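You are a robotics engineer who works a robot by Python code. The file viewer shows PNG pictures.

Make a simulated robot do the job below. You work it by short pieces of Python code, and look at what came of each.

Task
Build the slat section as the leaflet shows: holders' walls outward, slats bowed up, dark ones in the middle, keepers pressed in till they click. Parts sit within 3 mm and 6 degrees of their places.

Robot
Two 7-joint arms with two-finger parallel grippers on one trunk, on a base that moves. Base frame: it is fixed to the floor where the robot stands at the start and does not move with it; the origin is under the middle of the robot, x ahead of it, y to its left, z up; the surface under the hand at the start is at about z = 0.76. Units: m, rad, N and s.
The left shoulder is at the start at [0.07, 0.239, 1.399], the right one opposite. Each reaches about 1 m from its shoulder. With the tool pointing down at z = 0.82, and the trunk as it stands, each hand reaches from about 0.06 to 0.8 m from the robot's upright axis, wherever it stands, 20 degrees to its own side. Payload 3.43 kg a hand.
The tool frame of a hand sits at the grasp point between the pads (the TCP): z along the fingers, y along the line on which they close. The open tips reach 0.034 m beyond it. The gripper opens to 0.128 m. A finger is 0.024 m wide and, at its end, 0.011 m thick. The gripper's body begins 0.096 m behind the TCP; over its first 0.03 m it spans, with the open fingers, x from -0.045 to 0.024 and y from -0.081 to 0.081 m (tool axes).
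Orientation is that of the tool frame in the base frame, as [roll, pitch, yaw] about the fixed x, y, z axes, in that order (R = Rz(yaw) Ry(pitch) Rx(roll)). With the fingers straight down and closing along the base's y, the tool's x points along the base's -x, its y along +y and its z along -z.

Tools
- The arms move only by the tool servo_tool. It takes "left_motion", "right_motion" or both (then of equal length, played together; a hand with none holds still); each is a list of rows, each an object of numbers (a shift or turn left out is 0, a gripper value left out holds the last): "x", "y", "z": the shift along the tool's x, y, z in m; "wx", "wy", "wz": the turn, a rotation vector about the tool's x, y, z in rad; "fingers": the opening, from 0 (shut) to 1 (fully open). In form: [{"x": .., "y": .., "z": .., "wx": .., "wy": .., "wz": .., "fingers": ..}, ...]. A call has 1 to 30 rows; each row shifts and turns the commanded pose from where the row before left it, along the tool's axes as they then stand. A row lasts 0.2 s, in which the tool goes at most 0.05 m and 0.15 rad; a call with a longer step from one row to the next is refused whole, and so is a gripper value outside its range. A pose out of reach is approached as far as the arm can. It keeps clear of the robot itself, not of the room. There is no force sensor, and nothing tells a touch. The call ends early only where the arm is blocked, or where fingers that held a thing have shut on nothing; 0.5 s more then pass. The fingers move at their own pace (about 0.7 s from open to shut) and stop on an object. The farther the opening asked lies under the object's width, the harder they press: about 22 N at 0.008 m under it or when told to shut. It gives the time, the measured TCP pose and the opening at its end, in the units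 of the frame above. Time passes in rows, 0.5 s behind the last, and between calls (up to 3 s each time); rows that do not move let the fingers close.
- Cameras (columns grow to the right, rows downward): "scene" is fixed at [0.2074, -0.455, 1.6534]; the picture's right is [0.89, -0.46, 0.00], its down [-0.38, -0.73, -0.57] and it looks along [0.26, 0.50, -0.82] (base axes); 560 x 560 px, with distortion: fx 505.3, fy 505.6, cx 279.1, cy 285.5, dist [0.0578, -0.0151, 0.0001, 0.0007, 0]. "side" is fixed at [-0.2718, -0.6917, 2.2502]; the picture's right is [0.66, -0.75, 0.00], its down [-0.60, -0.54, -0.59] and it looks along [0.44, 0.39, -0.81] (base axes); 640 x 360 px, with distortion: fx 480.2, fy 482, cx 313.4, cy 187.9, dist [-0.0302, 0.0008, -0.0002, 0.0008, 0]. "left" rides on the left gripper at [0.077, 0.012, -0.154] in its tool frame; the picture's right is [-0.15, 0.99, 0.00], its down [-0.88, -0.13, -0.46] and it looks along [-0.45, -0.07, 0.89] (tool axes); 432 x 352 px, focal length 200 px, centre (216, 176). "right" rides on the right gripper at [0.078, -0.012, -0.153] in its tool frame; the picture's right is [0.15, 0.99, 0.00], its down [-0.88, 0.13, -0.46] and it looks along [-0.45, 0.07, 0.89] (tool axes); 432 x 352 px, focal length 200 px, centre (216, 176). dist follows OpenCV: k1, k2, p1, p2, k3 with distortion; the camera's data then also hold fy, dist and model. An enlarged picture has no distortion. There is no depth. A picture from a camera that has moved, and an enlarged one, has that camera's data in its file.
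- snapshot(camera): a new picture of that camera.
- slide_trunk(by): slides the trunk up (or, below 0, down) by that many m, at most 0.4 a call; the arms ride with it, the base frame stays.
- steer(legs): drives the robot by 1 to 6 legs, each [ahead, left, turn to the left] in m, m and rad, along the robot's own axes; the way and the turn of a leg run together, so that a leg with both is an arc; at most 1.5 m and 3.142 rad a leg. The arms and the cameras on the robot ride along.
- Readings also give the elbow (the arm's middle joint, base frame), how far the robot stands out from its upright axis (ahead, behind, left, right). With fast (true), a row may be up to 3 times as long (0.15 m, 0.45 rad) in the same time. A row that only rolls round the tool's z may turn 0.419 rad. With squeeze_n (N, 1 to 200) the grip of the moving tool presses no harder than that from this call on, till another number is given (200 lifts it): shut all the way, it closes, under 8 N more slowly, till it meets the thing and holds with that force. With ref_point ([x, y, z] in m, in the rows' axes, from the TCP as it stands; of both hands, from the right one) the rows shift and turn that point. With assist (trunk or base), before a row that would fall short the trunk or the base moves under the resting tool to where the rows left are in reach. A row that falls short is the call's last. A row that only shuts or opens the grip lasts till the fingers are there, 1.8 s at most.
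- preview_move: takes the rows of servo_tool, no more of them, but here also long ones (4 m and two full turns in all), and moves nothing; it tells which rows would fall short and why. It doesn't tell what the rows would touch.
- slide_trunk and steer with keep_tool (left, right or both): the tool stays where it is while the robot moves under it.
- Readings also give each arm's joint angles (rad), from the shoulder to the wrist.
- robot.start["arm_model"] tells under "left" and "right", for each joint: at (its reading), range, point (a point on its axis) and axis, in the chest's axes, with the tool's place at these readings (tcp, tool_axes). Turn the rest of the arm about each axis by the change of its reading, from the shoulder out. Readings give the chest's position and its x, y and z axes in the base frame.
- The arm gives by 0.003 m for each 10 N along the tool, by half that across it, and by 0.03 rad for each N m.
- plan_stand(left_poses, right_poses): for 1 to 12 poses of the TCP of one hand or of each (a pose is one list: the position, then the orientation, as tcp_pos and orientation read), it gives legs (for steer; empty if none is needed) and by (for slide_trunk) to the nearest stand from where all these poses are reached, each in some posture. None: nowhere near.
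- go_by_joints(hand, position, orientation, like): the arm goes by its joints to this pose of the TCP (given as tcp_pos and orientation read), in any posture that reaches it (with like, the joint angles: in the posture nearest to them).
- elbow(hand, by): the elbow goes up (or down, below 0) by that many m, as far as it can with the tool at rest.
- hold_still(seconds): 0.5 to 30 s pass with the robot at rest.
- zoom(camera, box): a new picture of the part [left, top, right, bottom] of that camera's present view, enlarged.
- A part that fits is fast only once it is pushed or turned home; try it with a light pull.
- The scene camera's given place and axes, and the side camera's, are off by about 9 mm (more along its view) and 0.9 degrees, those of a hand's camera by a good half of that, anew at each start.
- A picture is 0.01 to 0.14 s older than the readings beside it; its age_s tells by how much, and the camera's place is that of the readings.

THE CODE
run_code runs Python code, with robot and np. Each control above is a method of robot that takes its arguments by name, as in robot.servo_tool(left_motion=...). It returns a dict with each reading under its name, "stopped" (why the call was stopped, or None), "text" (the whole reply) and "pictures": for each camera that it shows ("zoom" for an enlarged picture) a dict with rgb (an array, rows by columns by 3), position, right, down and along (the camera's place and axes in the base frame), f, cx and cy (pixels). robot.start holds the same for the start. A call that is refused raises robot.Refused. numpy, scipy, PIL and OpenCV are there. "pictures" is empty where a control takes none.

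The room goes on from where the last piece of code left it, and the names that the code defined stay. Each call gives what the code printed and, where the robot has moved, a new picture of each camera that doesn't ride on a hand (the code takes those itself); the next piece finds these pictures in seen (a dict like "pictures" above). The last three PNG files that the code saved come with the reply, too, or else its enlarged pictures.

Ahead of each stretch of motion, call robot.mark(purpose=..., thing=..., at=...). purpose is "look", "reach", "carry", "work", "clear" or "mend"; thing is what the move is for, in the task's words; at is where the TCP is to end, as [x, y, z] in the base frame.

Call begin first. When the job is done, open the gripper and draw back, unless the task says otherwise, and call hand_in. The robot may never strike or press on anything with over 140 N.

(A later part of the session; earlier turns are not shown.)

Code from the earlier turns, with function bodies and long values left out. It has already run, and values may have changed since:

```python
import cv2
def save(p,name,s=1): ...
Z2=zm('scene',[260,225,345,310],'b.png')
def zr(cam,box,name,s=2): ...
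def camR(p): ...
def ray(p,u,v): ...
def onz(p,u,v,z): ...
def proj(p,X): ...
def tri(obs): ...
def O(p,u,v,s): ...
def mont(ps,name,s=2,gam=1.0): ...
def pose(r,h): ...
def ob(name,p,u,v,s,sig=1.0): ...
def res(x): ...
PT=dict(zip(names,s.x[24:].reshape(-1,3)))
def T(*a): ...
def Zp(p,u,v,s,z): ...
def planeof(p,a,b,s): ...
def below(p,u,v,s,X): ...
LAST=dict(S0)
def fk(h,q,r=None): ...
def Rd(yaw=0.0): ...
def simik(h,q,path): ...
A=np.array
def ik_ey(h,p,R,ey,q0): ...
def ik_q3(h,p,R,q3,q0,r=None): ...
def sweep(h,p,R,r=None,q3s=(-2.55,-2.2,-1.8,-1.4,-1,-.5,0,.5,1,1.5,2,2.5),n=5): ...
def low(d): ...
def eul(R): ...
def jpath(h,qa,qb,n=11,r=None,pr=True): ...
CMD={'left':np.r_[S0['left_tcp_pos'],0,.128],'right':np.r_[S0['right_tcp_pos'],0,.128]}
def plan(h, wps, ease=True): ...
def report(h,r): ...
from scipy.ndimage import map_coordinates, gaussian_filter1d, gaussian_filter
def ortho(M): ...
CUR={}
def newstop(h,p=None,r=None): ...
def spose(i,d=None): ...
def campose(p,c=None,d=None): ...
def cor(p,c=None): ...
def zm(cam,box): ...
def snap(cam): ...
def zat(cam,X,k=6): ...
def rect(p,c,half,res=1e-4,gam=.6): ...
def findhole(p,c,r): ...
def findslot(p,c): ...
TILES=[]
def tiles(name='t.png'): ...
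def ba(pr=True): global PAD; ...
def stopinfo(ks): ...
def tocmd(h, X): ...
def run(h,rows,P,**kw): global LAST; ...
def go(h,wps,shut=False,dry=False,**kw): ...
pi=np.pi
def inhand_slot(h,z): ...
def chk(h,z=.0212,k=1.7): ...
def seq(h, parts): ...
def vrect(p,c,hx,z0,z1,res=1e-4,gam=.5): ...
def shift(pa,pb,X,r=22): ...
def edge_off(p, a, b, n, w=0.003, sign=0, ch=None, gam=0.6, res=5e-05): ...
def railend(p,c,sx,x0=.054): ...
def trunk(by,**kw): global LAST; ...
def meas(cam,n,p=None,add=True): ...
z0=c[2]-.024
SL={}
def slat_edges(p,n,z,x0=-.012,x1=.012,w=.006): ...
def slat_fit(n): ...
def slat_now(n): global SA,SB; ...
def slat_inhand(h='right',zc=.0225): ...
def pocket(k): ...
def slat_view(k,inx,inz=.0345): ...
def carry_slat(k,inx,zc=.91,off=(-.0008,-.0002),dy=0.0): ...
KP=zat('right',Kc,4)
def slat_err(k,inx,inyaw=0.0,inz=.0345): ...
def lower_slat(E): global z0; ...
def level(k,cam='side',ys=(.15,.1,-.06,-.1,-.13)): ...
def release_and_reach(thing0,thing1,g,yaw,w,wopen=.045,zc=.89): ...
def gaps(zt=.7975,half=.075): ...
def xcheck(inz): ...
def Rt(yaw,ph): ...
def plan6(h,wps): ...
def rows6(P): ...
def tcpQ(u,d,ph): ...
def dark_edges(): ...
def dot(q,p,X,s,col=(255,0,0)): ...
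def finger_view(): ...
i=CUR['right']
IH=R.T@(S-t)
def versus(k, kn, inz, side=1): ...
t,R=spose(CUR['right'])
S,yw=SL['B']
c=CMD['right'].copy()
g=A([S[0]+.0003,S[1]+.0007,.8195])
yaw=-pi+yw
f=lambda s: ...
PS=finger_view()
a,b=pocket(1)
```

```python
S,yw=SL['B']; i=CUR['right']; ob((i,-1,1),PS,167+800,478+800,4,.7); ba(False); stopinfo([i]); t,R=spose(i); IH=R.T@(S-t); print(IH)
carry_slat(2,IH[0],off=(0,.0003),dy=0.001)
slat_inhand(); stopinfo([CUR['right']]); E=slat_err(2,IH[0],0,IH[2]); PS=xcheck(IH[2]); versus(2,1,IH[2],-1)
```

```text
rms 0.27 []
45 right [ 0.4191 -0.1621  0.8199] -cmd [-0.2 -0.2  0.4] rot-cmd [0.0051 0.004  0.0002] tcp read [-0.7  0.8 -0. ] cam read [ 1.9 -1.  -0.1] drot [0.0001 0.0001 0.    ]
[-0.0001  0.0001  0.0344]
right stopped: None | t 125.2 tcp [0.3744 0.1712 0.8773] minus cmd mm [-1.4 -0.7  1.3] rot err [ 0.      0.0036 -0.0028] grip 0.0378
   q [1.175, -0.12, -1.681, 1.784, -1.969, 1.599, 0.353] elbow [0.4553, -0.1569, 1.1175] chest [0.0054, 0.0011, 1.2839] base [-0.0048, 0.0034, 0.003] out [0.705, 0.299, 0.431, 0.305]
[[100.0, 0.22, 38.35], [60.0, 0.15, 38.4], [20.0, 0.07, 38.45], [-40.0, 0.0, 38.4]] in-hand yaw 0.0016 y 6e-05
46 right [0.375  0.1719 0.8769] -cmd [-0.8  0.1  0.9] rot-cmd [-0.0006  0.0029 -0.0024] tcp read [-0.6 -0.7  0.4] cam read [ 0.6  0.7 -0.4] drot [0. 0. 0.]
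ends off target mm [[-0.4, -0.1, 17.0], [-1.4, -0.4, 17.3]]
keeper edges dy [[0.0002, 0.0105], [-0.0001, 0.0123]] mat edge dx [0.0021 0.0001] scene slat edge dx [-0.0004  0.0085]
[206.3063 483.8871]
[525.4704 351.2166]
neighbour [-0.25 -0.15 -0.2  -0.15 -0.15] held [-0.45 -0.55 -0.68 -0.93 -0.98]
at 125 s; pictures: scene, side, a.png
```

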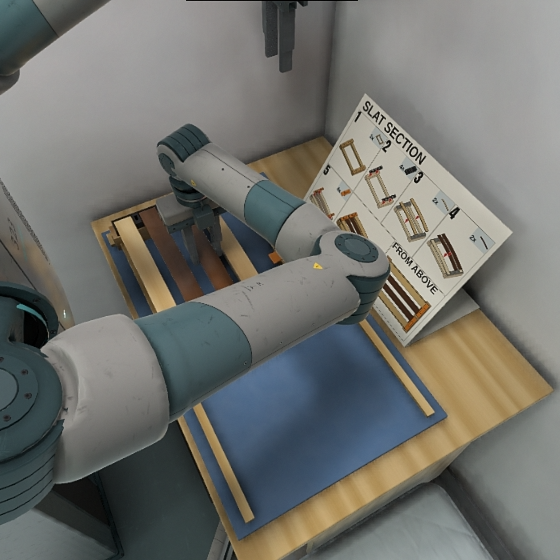

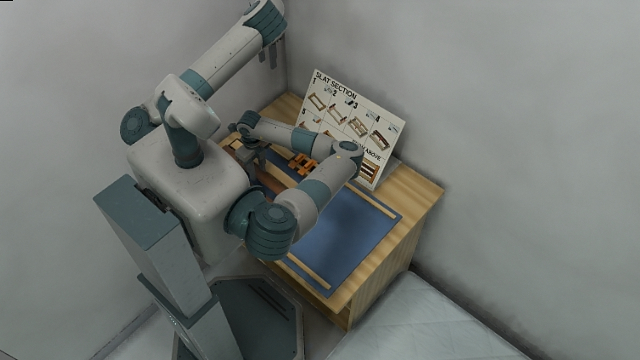

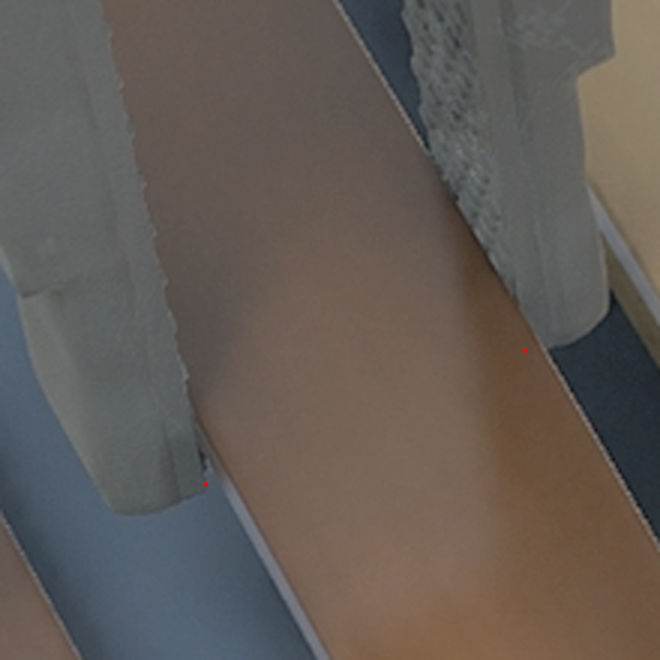

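```python
lower_slat(A([[-.0005,-.0004,.0172],[-.0010,-.0004,.0172]]))
E2=slat_err(2,IH[0],0,IH[2]); versus(2,1,IH[2],-1)
# keeper shape from the picture KP taken earlier, on vertical planes
K1=(PT['K1a']+PT['K1b']+PT['K1c']+PT['K1d'])/4; K4=(PT['K4a']+PT['K4b']+PT['K4c']+PT['K4d'])/4; print(K1,K4,(K1-K4)/3)
print('tongue K1 tip +y corners',[below(KP,*uv,2.5,K1+[dx,.007,0]) for uv,dx in (((477,290),-.003),((517,294),.003))])
print('tongue K1 tip -y corners',[below(Z2,*uv,1.5,K1+[dx,-.007,0]) for uv,dx in (((316,350),-.003),((335,342),.003))])
print('rib top +y',[below(KP,*uv,2.5,K1+[dx,.006,0]) for uv,dx in (((452,427),-.02),((750,468),.02))],'base',[Zp(KP,*uv,2.5,K1[2])-K1 for uv in ((424,377),(705,411))],[Zp(Z2,*uv,1.5,K1[2])-K1 for uv in ((245,294),(403,224))])
print('rib top -y',[below(Z2,*uv,1.5,K1+[dx,-.006,0]) for uv,dx in (((243,261),-.02),((404,191),.02))])
p=zat('right',K1+[0,-.02,-.01],4); mont([p],'a.png',2.2,.55)
```

```text
right stopped: None | t 126.9 tcp [0.3755 0.1718 0.8577] minus cmd mm [-1.  -0.5  2.1] rot err [-0.003   0.0056 -0.0041] grip 0.0378
   q [1.152, -0.12, -1.705, 1.756, -1.993, 1.574, 0.335] elbow [0.4543, -0.1568, 1.1085] chest [0.0052, 0.0011, 1.2841] base [-0.0048, 0.0034, 0.003] out [0.704, 0.299, 0.431, 0.305]
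ends off target mm [[0.5, 0.7, -3.2], [-0.6, 0.4, -1.8]]
neighbour [-0.05  0.15  0.1   0.1   0.05] held [ 0.35  0.27  0.15 -0.08 -0.13]
[0.5509 0.1301 0.8034] [ 0.5509 -0.017   0.8034] [ 0.     0.049 -0.   ]
tongue K1 tip +y corners [array([0.5483, 0.1375, 0.7763]), array([0.5543, 0.1375, 0.7759])]
tongue K1 tip -y corners [array([0.5485, 0.1227, 0.7758]), array([0.5537, 0.1232, 0.7749])]
rib top +y [array([0.5312, 0.1363, 0.8176]), array([0.5706, 0.1356, 0.8168])] base [array([-0.0186,  0.0057,  0.    ]), array([0.0196, 0.0061, 0.    ])] [array([-0.019 , -0.0047,  0.    ]), array([ 0.0205, -0.0044,  0.    ])]
rib top -y [array([0.5307, 0.1242, 0.8169]), array([0.5705, 0.1243, 0.8168])]
at 127 s; pictures: scene, side, a.png
```

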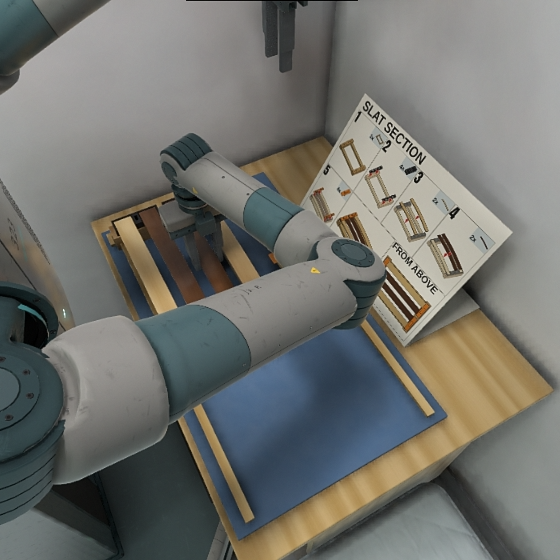

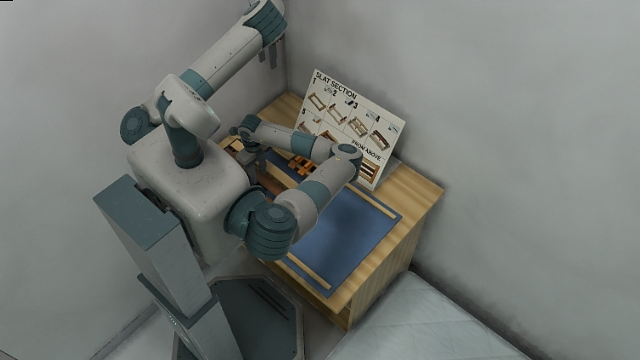

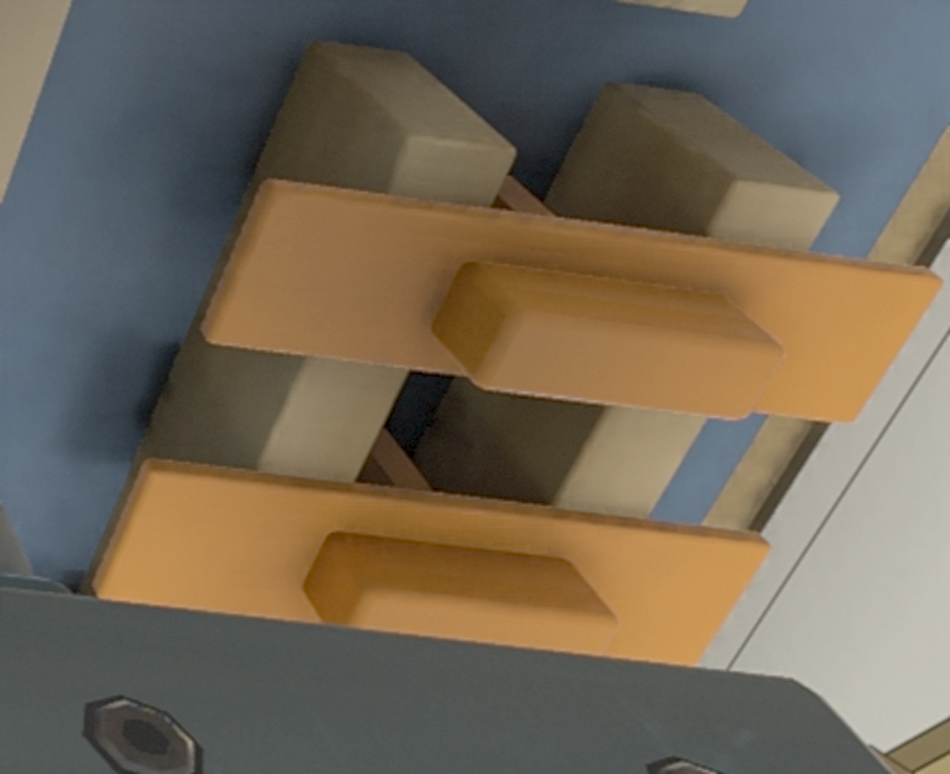

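```python
KC={k:A([.5507,.1301-.049*(k-1),.8034]) for k in (1,2,3,4)}
c=CMD['right'].copy(); g=KC[3]+[.0003,.0002,.0345]; yaw=-pi; f=lambda s:c[:2]+(g[:2]-c[:2])*s
robot.mark(purpose='clear',thing='dark slat',at=[c[0],c[1],.882])
run('right',*seq('right',[[(1,[c[0],c[1],z0],None,None)],.043,[(2,[c[0],c[1],.882],None,None)]]))
robot.mark(purpose='reach',thing='keeper',at=list(g))
go('right',[(7,[*f(.5),.895],c[3]+.5*(yaw-c[3]),.024),(8,[*f(.99),.875],yaw,None),(4,g,yaw,None)])
OR=[1,0,-1]
def keeper_pose(h,zp,x0=0.,y0=0.,far=False):
    # plate edges in the tool frame (zp: plate top in tool z)
    t,R=spose(CUR[h]); P_=lambda x,y:t+R@[x0+x,y0+y,zp]; p=zat(h,P_(.038,0),5)
    e=edge_off(p,P_(.05,-.009),P_(.05,.009),R[:,0],.0025,ch=[-1,.3,.7]); ys=[]
    for x in (.044,.028):
        a=edge_off(p,P_(x-.003,.013),P_(x+.003,.013),R[:,1],.0025,ch=[-1,.3,.7]); b=edge_off(p,P_(x-.003,-.013),P_(x+.003,-.013),-R[:,1],.0025,ch=[-1,.3,.7]); ys.append(((a[0]-b[0])/2+y0,.026+a[0]+b[0]))
    print('keeper in hand: x by near end',round((x0+e[0])*1e3,2),'y,width',(A(ys)*1e3).round(2).tolist())
    if far: e2=edge_off(zat(h,P_(-.05,0),5),P_(-.05,-.002),P_(-.05,.008),-R[:,0],.0025,ch=[-1,.3,.7]); print('   x by far end',round((x0-e2[0])*1e3,2))
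    return x0+e[0],A(ys)[:,0].mean(),p
t,R=spose(CUR['right']); zp=t[2]-.8034; print(zp); keeper_pose('right',zp,far=True)
mont([zat('right',t+R@[0.01,0,.03],2.2)],'a.png',1.6,.7)
```

```text
right stopped: None | t 128.2 tcp [0.3744 0.1717 0.8822] minus cmd mm [-2.1 -0.6  0.2] rot err [ 0.002   0.0026 -0.0031] grip 0.0426
   q [1.183, -0.12, -1.674, 1.792, -1.963, 1.602, 0.356] elbow [0.4594, -0.1563, 1.1203] chest [0.0054, 0.0011, 1.2839] base [-0.0048, 0.0034, 0.003] out [0.705, 0.299, 0.431, 0.305]
right stopped: None | t 132.6 tcp [0.5496 0.0326 0.8399] minus cmd mm [-1.4  0.3  2. ] rot err [0.0016 0.005  0.003 ] grip 0.0245
   q [1.068, 0.194, -1.438, 1.59, -2.063, 1.606, 1.351] elbow [0.446, -0.2913, 1.0833] chest [0.0048, 0.0011, 1.2822] base [-0.0048, 0.0034, 0.003] out [0.704, 0.299, 0.43, 0.356]
0.03621219087074079
keeper in hand: x by near end 1.05 y,width [[0.1, 26.4], [0.08, 25.85]]
   x by far end 0.35
at 133 s; pictures: scene, side, a.png
```

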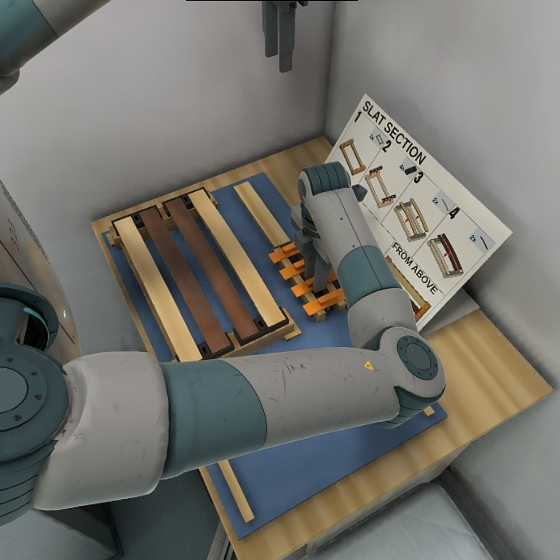

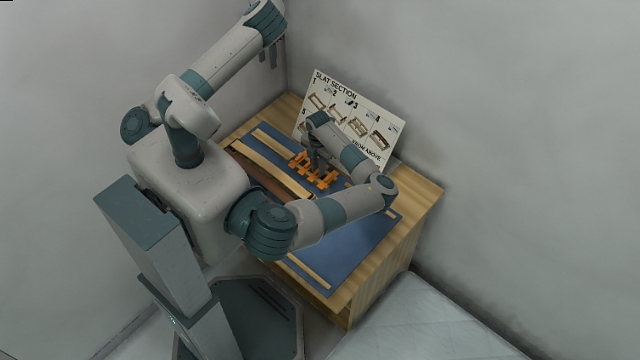

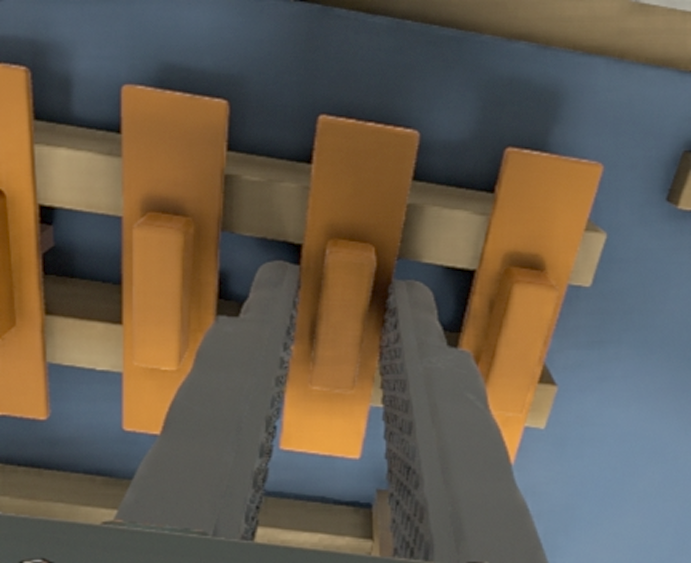

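```python
c=CMD['right'].copy()
go('right',[(1,c[:3]+[.0005,0,-.0015],None,None)],shut=True)
t,R=spose(CUR['right']); zp=.0347; print(t[2]-.8034); kx,ky,_=keeper_pose('right',zp); kx-=.0004
for n in ('PR1_','PR4_','PL1_','PL4_'): meas('scene',n,add=False)
ENDS=[zat('scene',PT[n])['rgb'][100:460,60:500] for n in ('PL1_','PL4_','PR4_')]; mont(ENDS,'c.png',1.1,.6)
assert .0105<LAST['right_grip_width']<.0128
c=CMD['right'].copy(); Pn=PT['PR1_']; e=A([Pn[0]-kx+.0003,Pn[1]+.0003,.8925])
robot.mark(purpose='carry',thing='keeper',at=[Pn[0],Pn[1],.863])
go('right',[(3,[c[0],c[1],.882],-pi,None),(3,[.49,.02,.906],None,None),(6,[e[0]+.004,e[1],.903],None,None),(2,e,None,None)])
kx,ky,p=keeper_pose('right',zp); kx-=.0004; meas('right','PR4_'); ba(False); stopinfo([CUR['right']]); TILES.clear()
t,R=spose(CUR['right']); print('tip-slot mm',(t+R@[kx,ky,zp+.028]-PT['PR1_'])*1e3)
mont([zat('right',t+R@[0.05,0,.04],1.8),zat('right',t+R@[0.045,0,.05],5)],'a.png',1.6,.6)
```

```text
right stopped: None | t 133.4 tcp [0.5495 0.0329 0.84  ] minus cmd mm [-2.   0.6  3.6] rot err [0.0036 0.003  0.003 ] grip 0.0119
   q [1.068, 0.194, -1.436, 1.59, -2.063, 1.604, 1.351] elbow [0.4448, -0.2896, 1.0836] chest [0.0045, 0.0012, 1.2822] base [-0.0048, 0.0034, 0.003] out [0.704, 0.299, 0.43, 0.357]
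0.036488304336160016
keeper in hand: x by near end 1.1 y,width [[-0.13, 26.15], [-0.1, 25.7]]
scene PR1_ [-0.35 -0.05] [6.7, 14.7, 0.159] 
scene PR4_ [-0.2  -0.25] [6.6, 14.7, 0.167] 
scene PL1_ [-0.1 -0.1] [6.6, 14.6, 0.164] 
scene PL4_ [0.3 0.3] [6.6, 14.6, 0.155] 
right stopped: None | t 136.8 tcp [ 0.2855 -0.0136  0.8934] minus cmd mm [-2.1 -1.1  0.9] rot err [0.0016 0.005  0.003 ] grip 0.0119
   q [1.143, 0.222, -1.751, 2.409, -2.049, 1.702, 2.189] elbow [0.4554, -0.3042, 1.0979] chest [0.0052, 0.0002, 1.283] base [-0.0048, 0.0034, 0.003] out [0.705, 0.299, 0.43, 0.383]
keeper in hand: x by near end 0.7 y,width [[0.8, 27.3], [0.8, 27.2]]
right PR4_ [-0.65 -0.5 ] [6.7, 14.6, 0.117] 
rms 0.27 []
51 right [ 0.2872 -0.0131  0.8931] -cmd [-0.5 -0.6  0.6] rot-cmd [0.0001 0.006  0.0032] tcp read [-1.7 -0.5  0.3] cam read [ 0.6 -0.3 -0.4] drot [ 0.0001 -0.0001  0.0002]
tip-slot mm [-0.8966 -1.0663  5.0723]
at 137 s; pictures: scene, side, c.png, a.png
```

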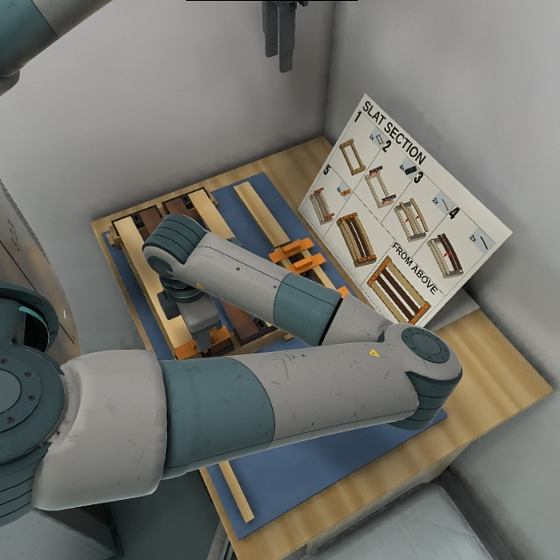

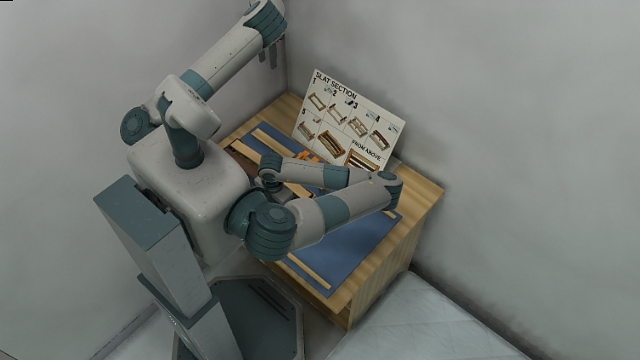

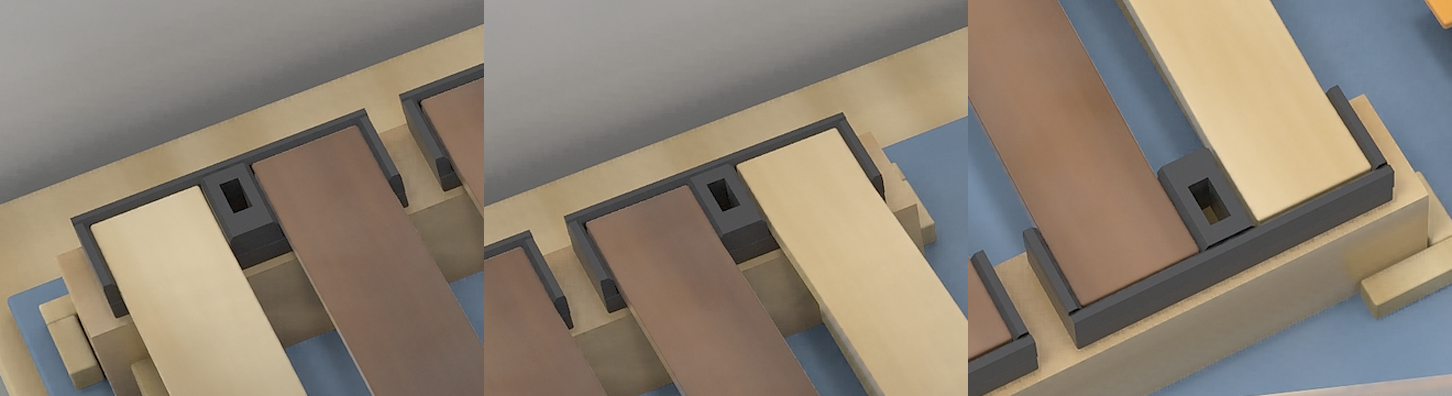

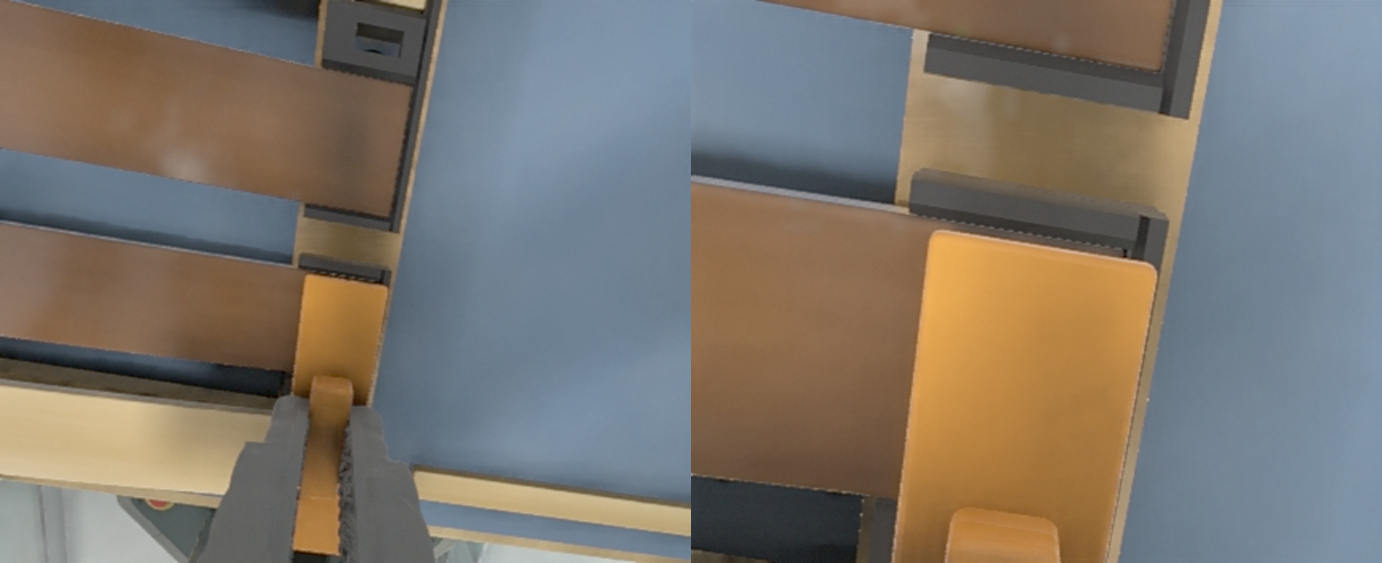

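```python
def sat_off(p,a,b,n,w=.002):
    # orange plate's outline along n: where the colour's saturation falls
    a,b,n=A(a),A(b),A(n); ss=np.linspace(0,1,40); ds=np.arange(-w,w,2.5e-5)
    uv=proj(cor(p),a+ss[:,None,None]*(b-a)+ds[None,:,None]*n)-.5; im=p['rgb']/255.
    pr=np.stack([map_coordinates(im[...,k],[uv[...,1],uv[...,0]],order=1,mode='nearest').mean(0) for k in range(3)],-1)
    g=-gaussian_filter1d(pr[:,0]-pr[:,2],6,order=1); return float(ds[g.argmax()])
def keeper_pose(h,zp=.035):
    t,R=spose(CUR[h]); P_=lambda x,y:t+R@[x,y,zp]; p=zat(h,P_(.042,0),5)
    e=sat_off(p,P_(.05,-.009),P_(.05,.009),R[:,0],.003); ys=[]
    for x in (.045,.035,.025):
        a=sat_off(p,P_(x-.003,.013),P_(x+.003,.013),R[:,1],.0012); b=sat_off(p,P_(x-.003,-.013),P_(x+.003,-.013),-R[:,1],.0012); ys.append(((a-b)/2,.026+a+b))
    print('keeper in hand: end',round(e*1e3,2),'y,width',(A(ys)*1e3).round(2).tolist()); return e,A(ys)[:,0].mean(),p
def over(h,n,zp=.035,show=True):
    e,ky,p=keeper_pose(h,zp); t,R=spose(CUR[h]); H=PT[n]; ex=A([np.sign(R[0,0]),0,0.])
    im,xs,ys=rect(p,H+.052*ex,(.006,.022),res=5e-5); im=(im*255).astype(np.uint8).copy()
    for y in (-.017,.017): cv2.drawMarker(im,(int(round((y+.022)/5e-5)),120),(255,0,0),0,20)
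    im2,xs,ys=rect(p,t+R@[.05,0,zp],(.006,.022),res=5e-5); im2=(im2*255).astype(np.uint8).copy()
    for y in (-.013,.013): cv2.drawMarker(im2,(int(round((y+.022)/5e-5)),120),(0,0,255),0,20)
    if show: mont([np.vstack([im,im2])],'a.png',1)
    print('tip-slot mm (nominal in hand)',((t+R@[0,0,zp+.028]-H)*1e3).round(2))
PT['PR1_']=PT['PR1_']+[-.0002,0,0]
over('right','PR1_')
t,R=spose(CUR['right']); p=zat('scene',t+R@[0,0,.05]); mont([p['rgb'][100:400,80:480]],'b.png',2.2,.6)
```

```text
keeper in hand: end 0.87 y,width [[-0.06, 25.83], [-0.06, 25.83], [-0.11, 25.78]]
tip-slot mm (nominal in hand) [-1.   -0.27  4.77]
at 137 s; pictures: a.png, b.png
```

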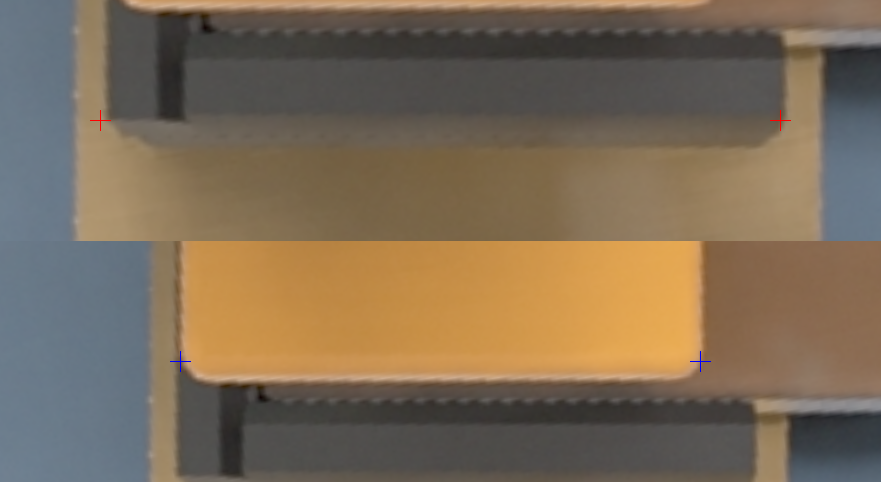

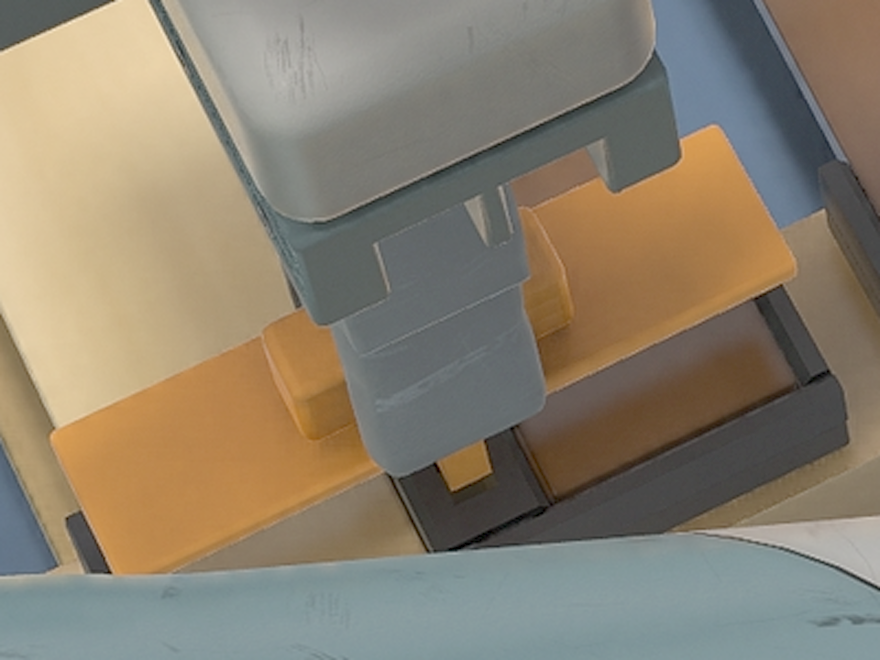

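```python
H=PT['PR1_']
print(Zp(p,472+176,481.5+220,2.2,H[2]+.0045)-H,Zp(p,477.5+176,499.5+220,2.2,H[2])-H)
c=CMD['right'].copy()
go('right',[(2,c[:3]+[.0004,.00055,-.003],c[3]-.002,None)])
meas('right','PR4_'); ba(False); stopinfo([CUR['right']]); TILES.clear(); over('right','PR1_')
def tip_view(n,cam='scene',s=6,r=55):
    p=zat(cam,PT[n]+[0,-.007,0]); u,v=proj(cor(p),PT[n]+[0,-.007,0]).astype(int); mont([p['rgb'][v-r:v+r,u-r:u+r]],'b.png',s,.5); return p,u-r,v-r
TV=tip_view('PR1_')
```

```text
[-0.0003 -0.0076  0.0045] [-0.0003 -0.0082  0.    ]
right stopped: None | t 137.7 tcp [ 0.2866 -0.0116  0.8907] minus cmd mm [-1.4  0.3  1.2] rot err [0.0016 0.005  0.003 ] grip 0.0119
   q [1.14, 0.222, -1.754, 2.402, -2.056, 1.7, 2.185] elbow [0.4539, -0.3022, 1.1012] chest [0.0052, 0.0002, 1.283] base [-0.0048, 0.0034, 0.003] out [0.705, 0.299, 0.43, 0.382]
right PR4_ [ 0.2 -0.2] [6.6, 14.6, 0.122] 
rms 0.27 []
52 right [ 0.2877 -0.0122  0.8903] -cmd [-0.3 -0.3  0.8] rot-cmd [0.0002 0.0068 0.0044] tcp read [-1.1  0.6  0.4] cam read [ 1.4 -0.9 -0.4] drot [0.     0.     0.0001]
keeper in hand: end 0.75 y,width [[-0.03, 25.9], [-0.01, 25.93], [-0.04, 25.93]]
tip-slot mm (nominal in hand) [-0.72  0.66  1.91]
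at 138 s; pictures: scene, side, a.png, b.png
```

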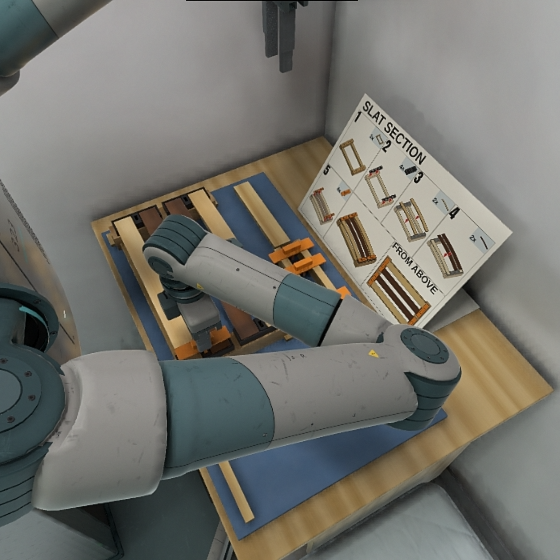

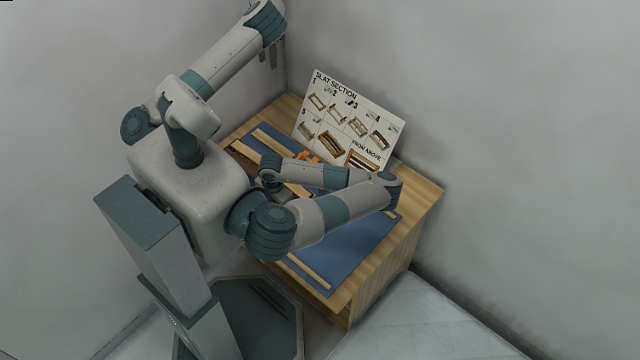

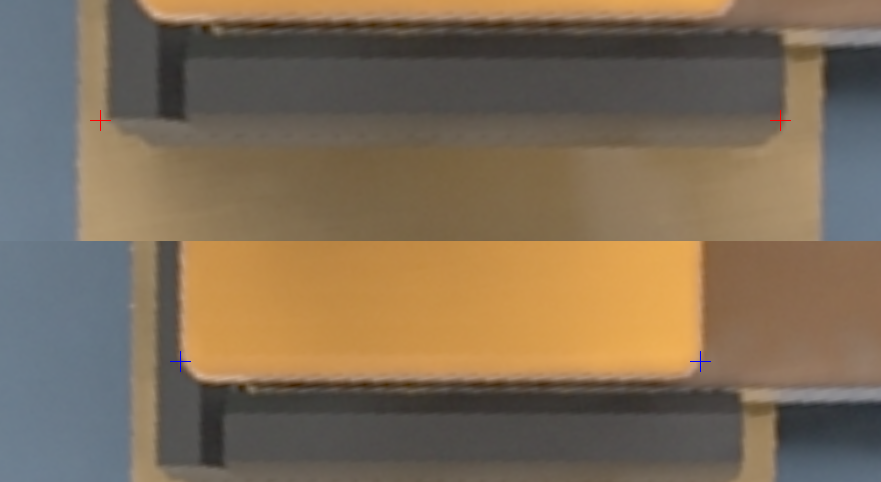

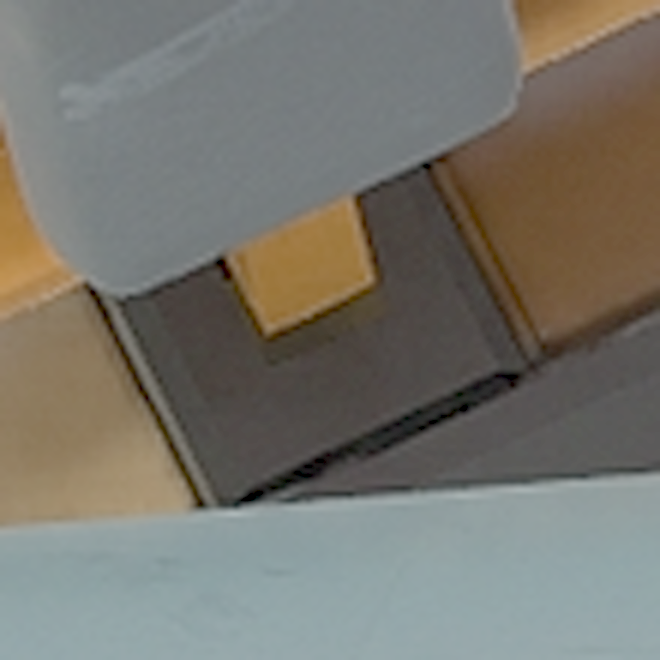

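```python
c=CMD['right'].copy(); OFFZ=spose(CUR['right'])[0][2]-c[2]
robot.mark(purpose='work',thing='keeper',at=[H[0],H[1],.863])
go('right',[(1,c[:3]+[.0001,-.0003,-.0008],None,None),(4,c[:3]+[.0001,-.0003,-.0065],None,None)])
TV=tip_view('PR1_',s=4); over('right','PR1_',show=False)
```

```text
right stopped: None | t 139.1 tcp [ 0.2872 -0.0126  0.8828] minus cmd mm [-0.9 -0.4 -0.2] rot err [0.0016 0.005  0.003 ] grip 0.0119
   q [1.129, 0.227, -1.765, 2.393, -2.075, 1.693, 2.175] elbow [0.4489, -0.3024, 1.0929] chest [0.0053, 0.0002, 1.283] base [-0.0048, 0.0034, 0.003] out [0.705, 0.299, 0.43, 0.385]
keeper in hand: end 0.92 y,width [[-0.03, 25.9], [-0.01, 25.93], [-0.01, 25.93]]
tip-slot mm (nominal in hand) [-0.09  0.33 -5.42]
at 139 s; pictures: scene, side, b.png
```

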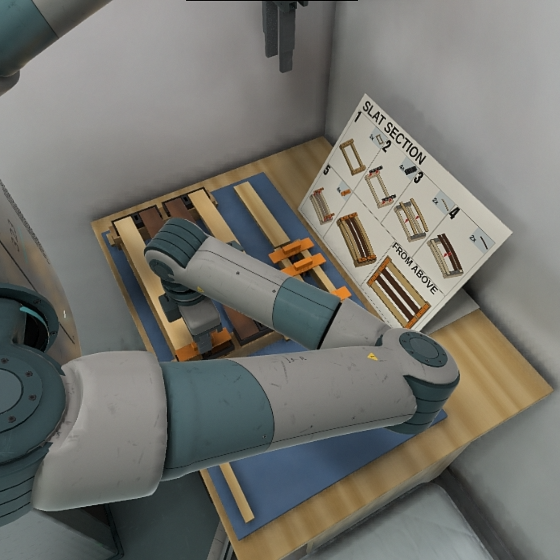

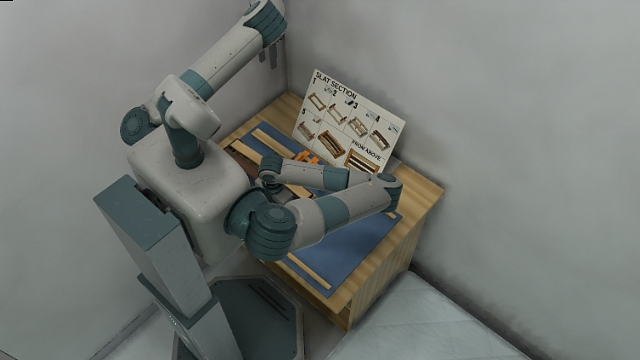

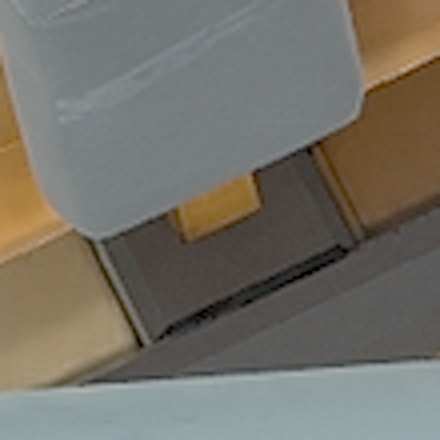

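```python
c=CMD['right'].copy(); zk=.862
go('right',[(3,[c[0],c[1],zk+.002],None,None),(5,[c[0],c[1],zk-.012],None,None)])
over('right','PR1_',zp=.034,show=False)
Ga=zat('scene',H+[0,0,.003]); t,R=spose(CUR['right']); Ha=zat('right',t+R@[.05,0,.04],4)
im,_=vrect(Ga,H+[0,-.013,0],.06,-.02,.012); mont([im],'a.png',1); mont([Ga,Ha],'b.png',1.3,.6)
```

```text
right stopped: None | t 140.9 tcp [ 0.2876 -0.0118  0.8641] minus cmd mm [-0.5  0.4 14.1] rot err [-0.0016  0.002   0.003 ] grip 0.0119
   q [1.098, 0.237, -1.792, 2.361, -2.128, 1.676, 2.143] elbow [0.4438, -0.3102, 1.0823] chest [0.0036, -0.0007, 1.2834] base [-0.0048, 0.0033, 0.003] out [0.703, 0.299, 0.429, 0.39]
keeper in hand: end 0.92 y,width [[-0.03, 25.8], [0.0, 25.8], [0.0, 25.85]]
tip-slot mm (nominal in hand) [ -0.17  -0.07 -22.78]
Traceback (most recent call last):
  File "code77", line 6, in <module>
    im,_=vrect(Ga,H+[0,-.013,0],.06,-.02,.012); mont([im],'a.png',1); mont([Ga,Ha],'b.png',1.3,.6)
         ~~~~~^^^^^^^^^^^^^^^^^^^^^^^^^^^^^^^^
  File "code30", line 6, in vrect
    for z in np.arange(0,-.021,-.005): k=int((z1-z)/res); im[k,:40]=(255,0,0); im[k,-40:]=(255,0,0)
                                                          ~~^^^^^^^
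IndexError: index 320 is out of bounds for axis 0 with size 320
at 141 s; pictures: scene, side, 577_zoom.png, 578_zoom.png, 579_zoom.png
```

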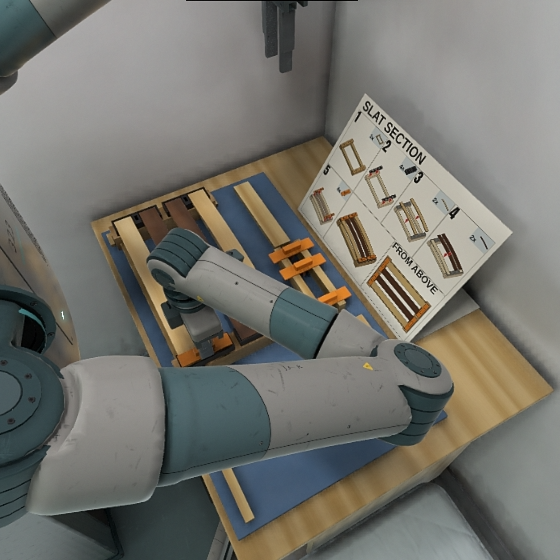

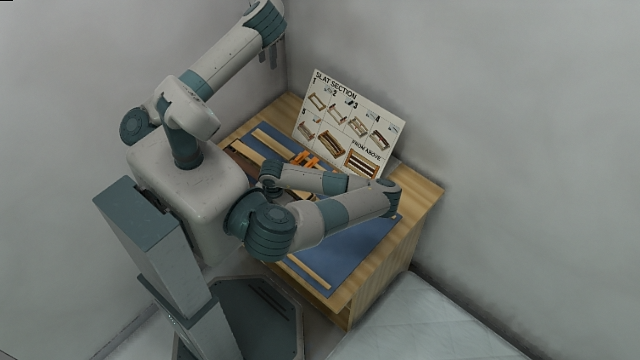

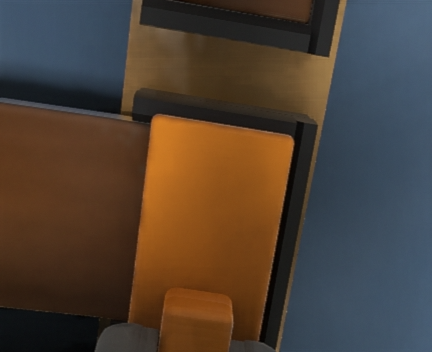

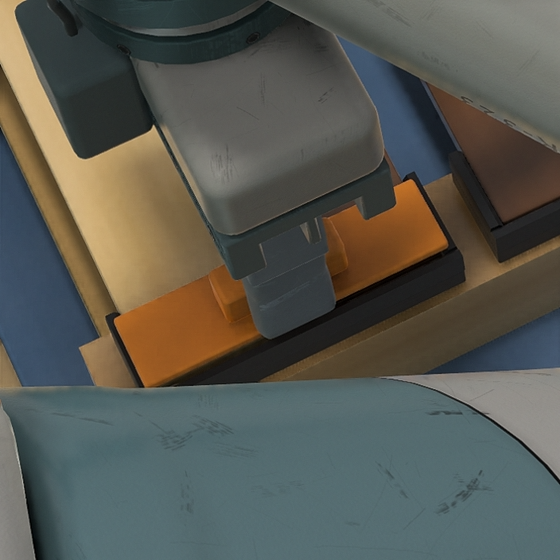

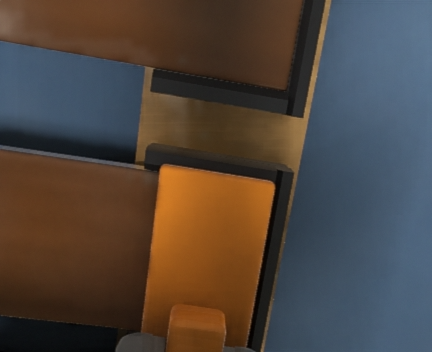

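```python
im,_=vrect(Ga,H+[0,-.013,0],.06,-.021,.012); im2,_=vrect(zat('scene',KC[4]),KC[4]+[0,-.013,0],.06,-.021,.012); mont([np.vstack([im,im2])],'a.png',1.2)
def plate_h(n,cam='scene',xs=(-.04,.04)):
    # height of the plate's top over the holder's top, from its far (+y) outline
    H=PT[n]; p=zat(cam,H); o=[]
    for x in xs:
        X=H+[x,.013,.004]; d=sat_off(p,X-[.005,0,0],X+[.005,0,0],[0,1,0],.004); r=X-cor(p)['position']; o.append(round((.004+d*(-r[2]/r[1]))*1e3,2))
    print(n,'plate top over holder, mm',o)
plate_h('PR1_')
```

```text
PR1_ plate top over holder, mm [np.float64(1.99), np.float64(2.68)]
at 141 s; pictures: a.png
```

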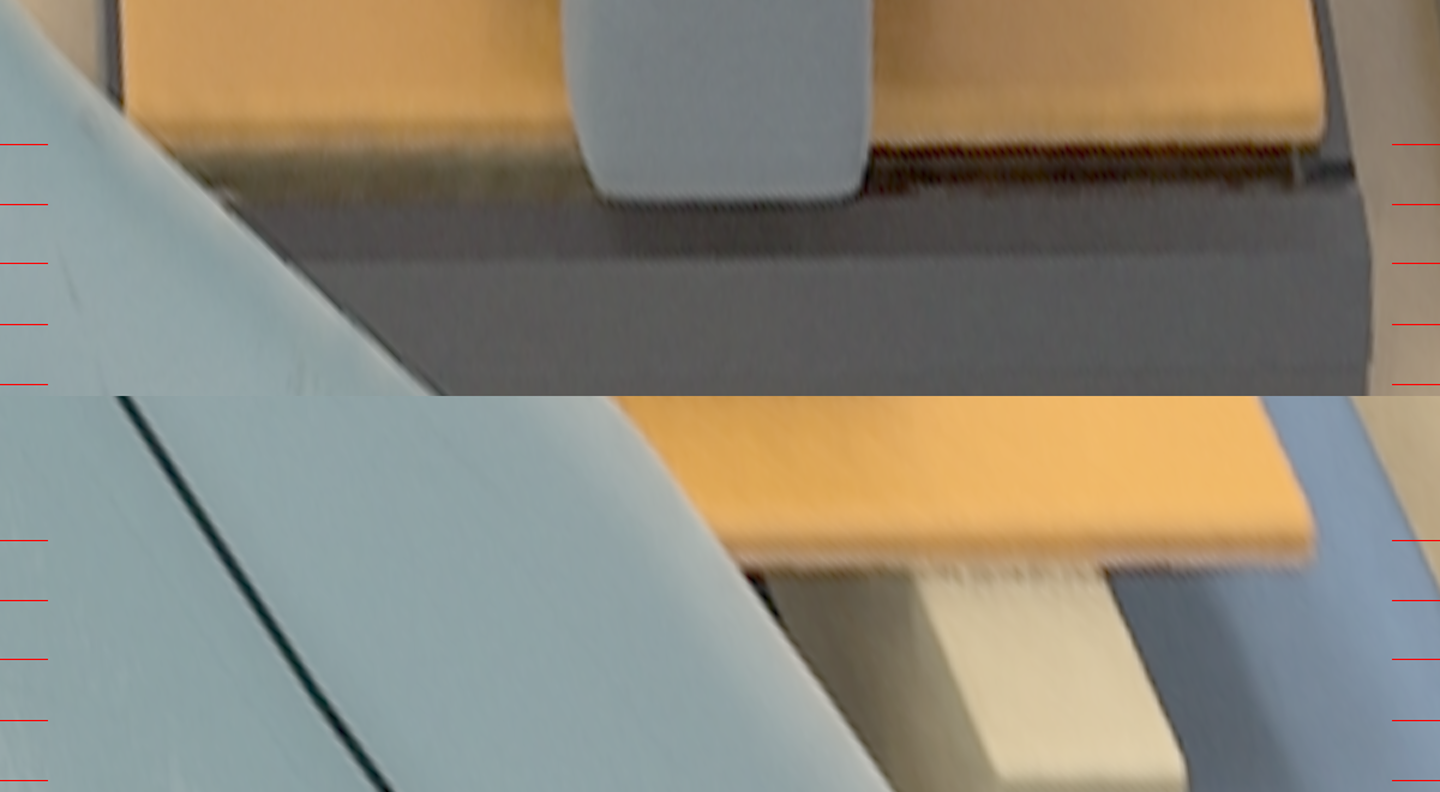

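```python
c=CMD['right'].copy(); zn=.8637
go('right',[(4,[c[0],c[1],zn+.003],None,None)])
Gb=zat('scene',H+[0,0,.003])
def pulled(Ga,Gb,H):
    for nm,X,r in [('rib',H+[-.02,0,.015],12),('holder wall',H+[.052,-.017,-.012],12),('rail',H+[-.062,.02,-.017],12)]: print(nm,shift(Ga,Gb,X,r))
pulled(Ga,Gb,H); mont([Ga['rgb'][140:420,60:520],Gb['rgb'][140:420,60:520]],'a.png',1.6,.6)
```

```text
right stopped: None | t 142.0 tcp [ 0.2877 -0.0118  0.8642] minus cmd mm [-0.4  0.4 -2.5] rot err [-0.0016  0.002   0.003 ] grip 0.0119
   q [1.108, 0.234, -1.799, 2.368, -2.124, 1.672, 2.157] elbow [0.4463, -0.3061, 1.0866] chest [0.0051, 0.0006, 1.281] base [-0.0048, 0.0035, 0.003] out [0.705, 0.299, 0.43, 0.389]
rib (array([0.49, 0.93]), 'as z mm', -0.65)
holder wall (array([0.02, 0.09]), 'as z mm', -0.06)
rail (array([0.01, 0.06]), 'as z mm', -0.04)
at 142 s; pictures: scene, side, a.png
```

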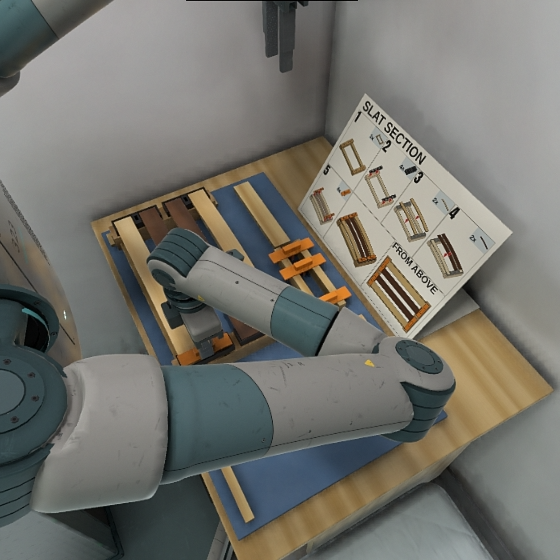

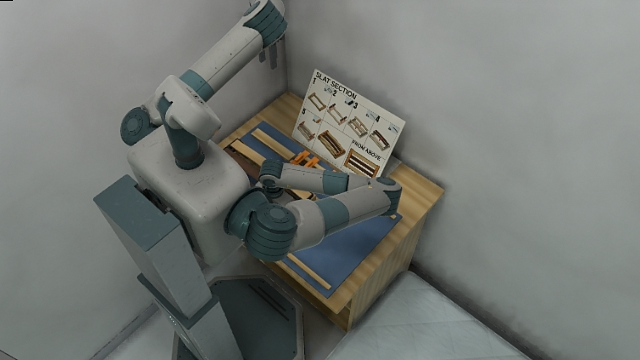

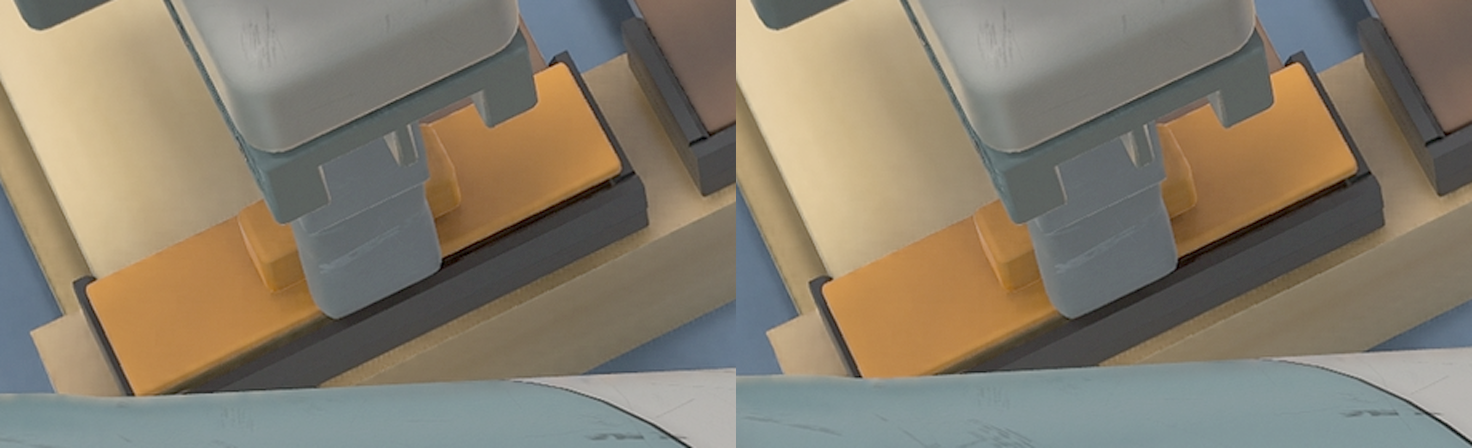

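```python
go('right',[(2,[c[0],c[1],zn+.0055],None,None)])
Gb=zat('scene',H+[0,0,.003]); pulled(Ga,Gb,H); keeper_pose('right'); mont([Ga['rgb'][140:420,60:520],Gb['rgb'][140:420,60:520]],'a.png',1.6,.6)
```

```text
right stopped: None | t 142.6 tcp [ 0.2869 -0.0117  0.8672] minus cmd mm [-1.2  0.5 -2. ] rot err [-0.0046  0.001   0.004 ] grip 0.0119
   q [1.11, 0.23, -1.794, 2.37, -2.115, 1.679, 2.162] elbow [0.4493, -0.305, 1.084] chest [0.0052, 0.0009, 1.2815] base [-0.0048, 0.0034, 0.003] out [0.705, 0.299, 0.43, 0.387]
rib (array([-1.17, -4.57]), 'as z mm', 2.93)
holder wall (array([-0.87, -5.41]), 'as z mm', 3.63)
rail (array([-1.29, -4.57]), 'as z mm', 3.03)
keeper in hand: end 0.8 y,width [[-0.11, 25.93], [-0.08, 25.9], [-0.05, 25.95]]
at 143 s; pictures: scene, side, a.png
```

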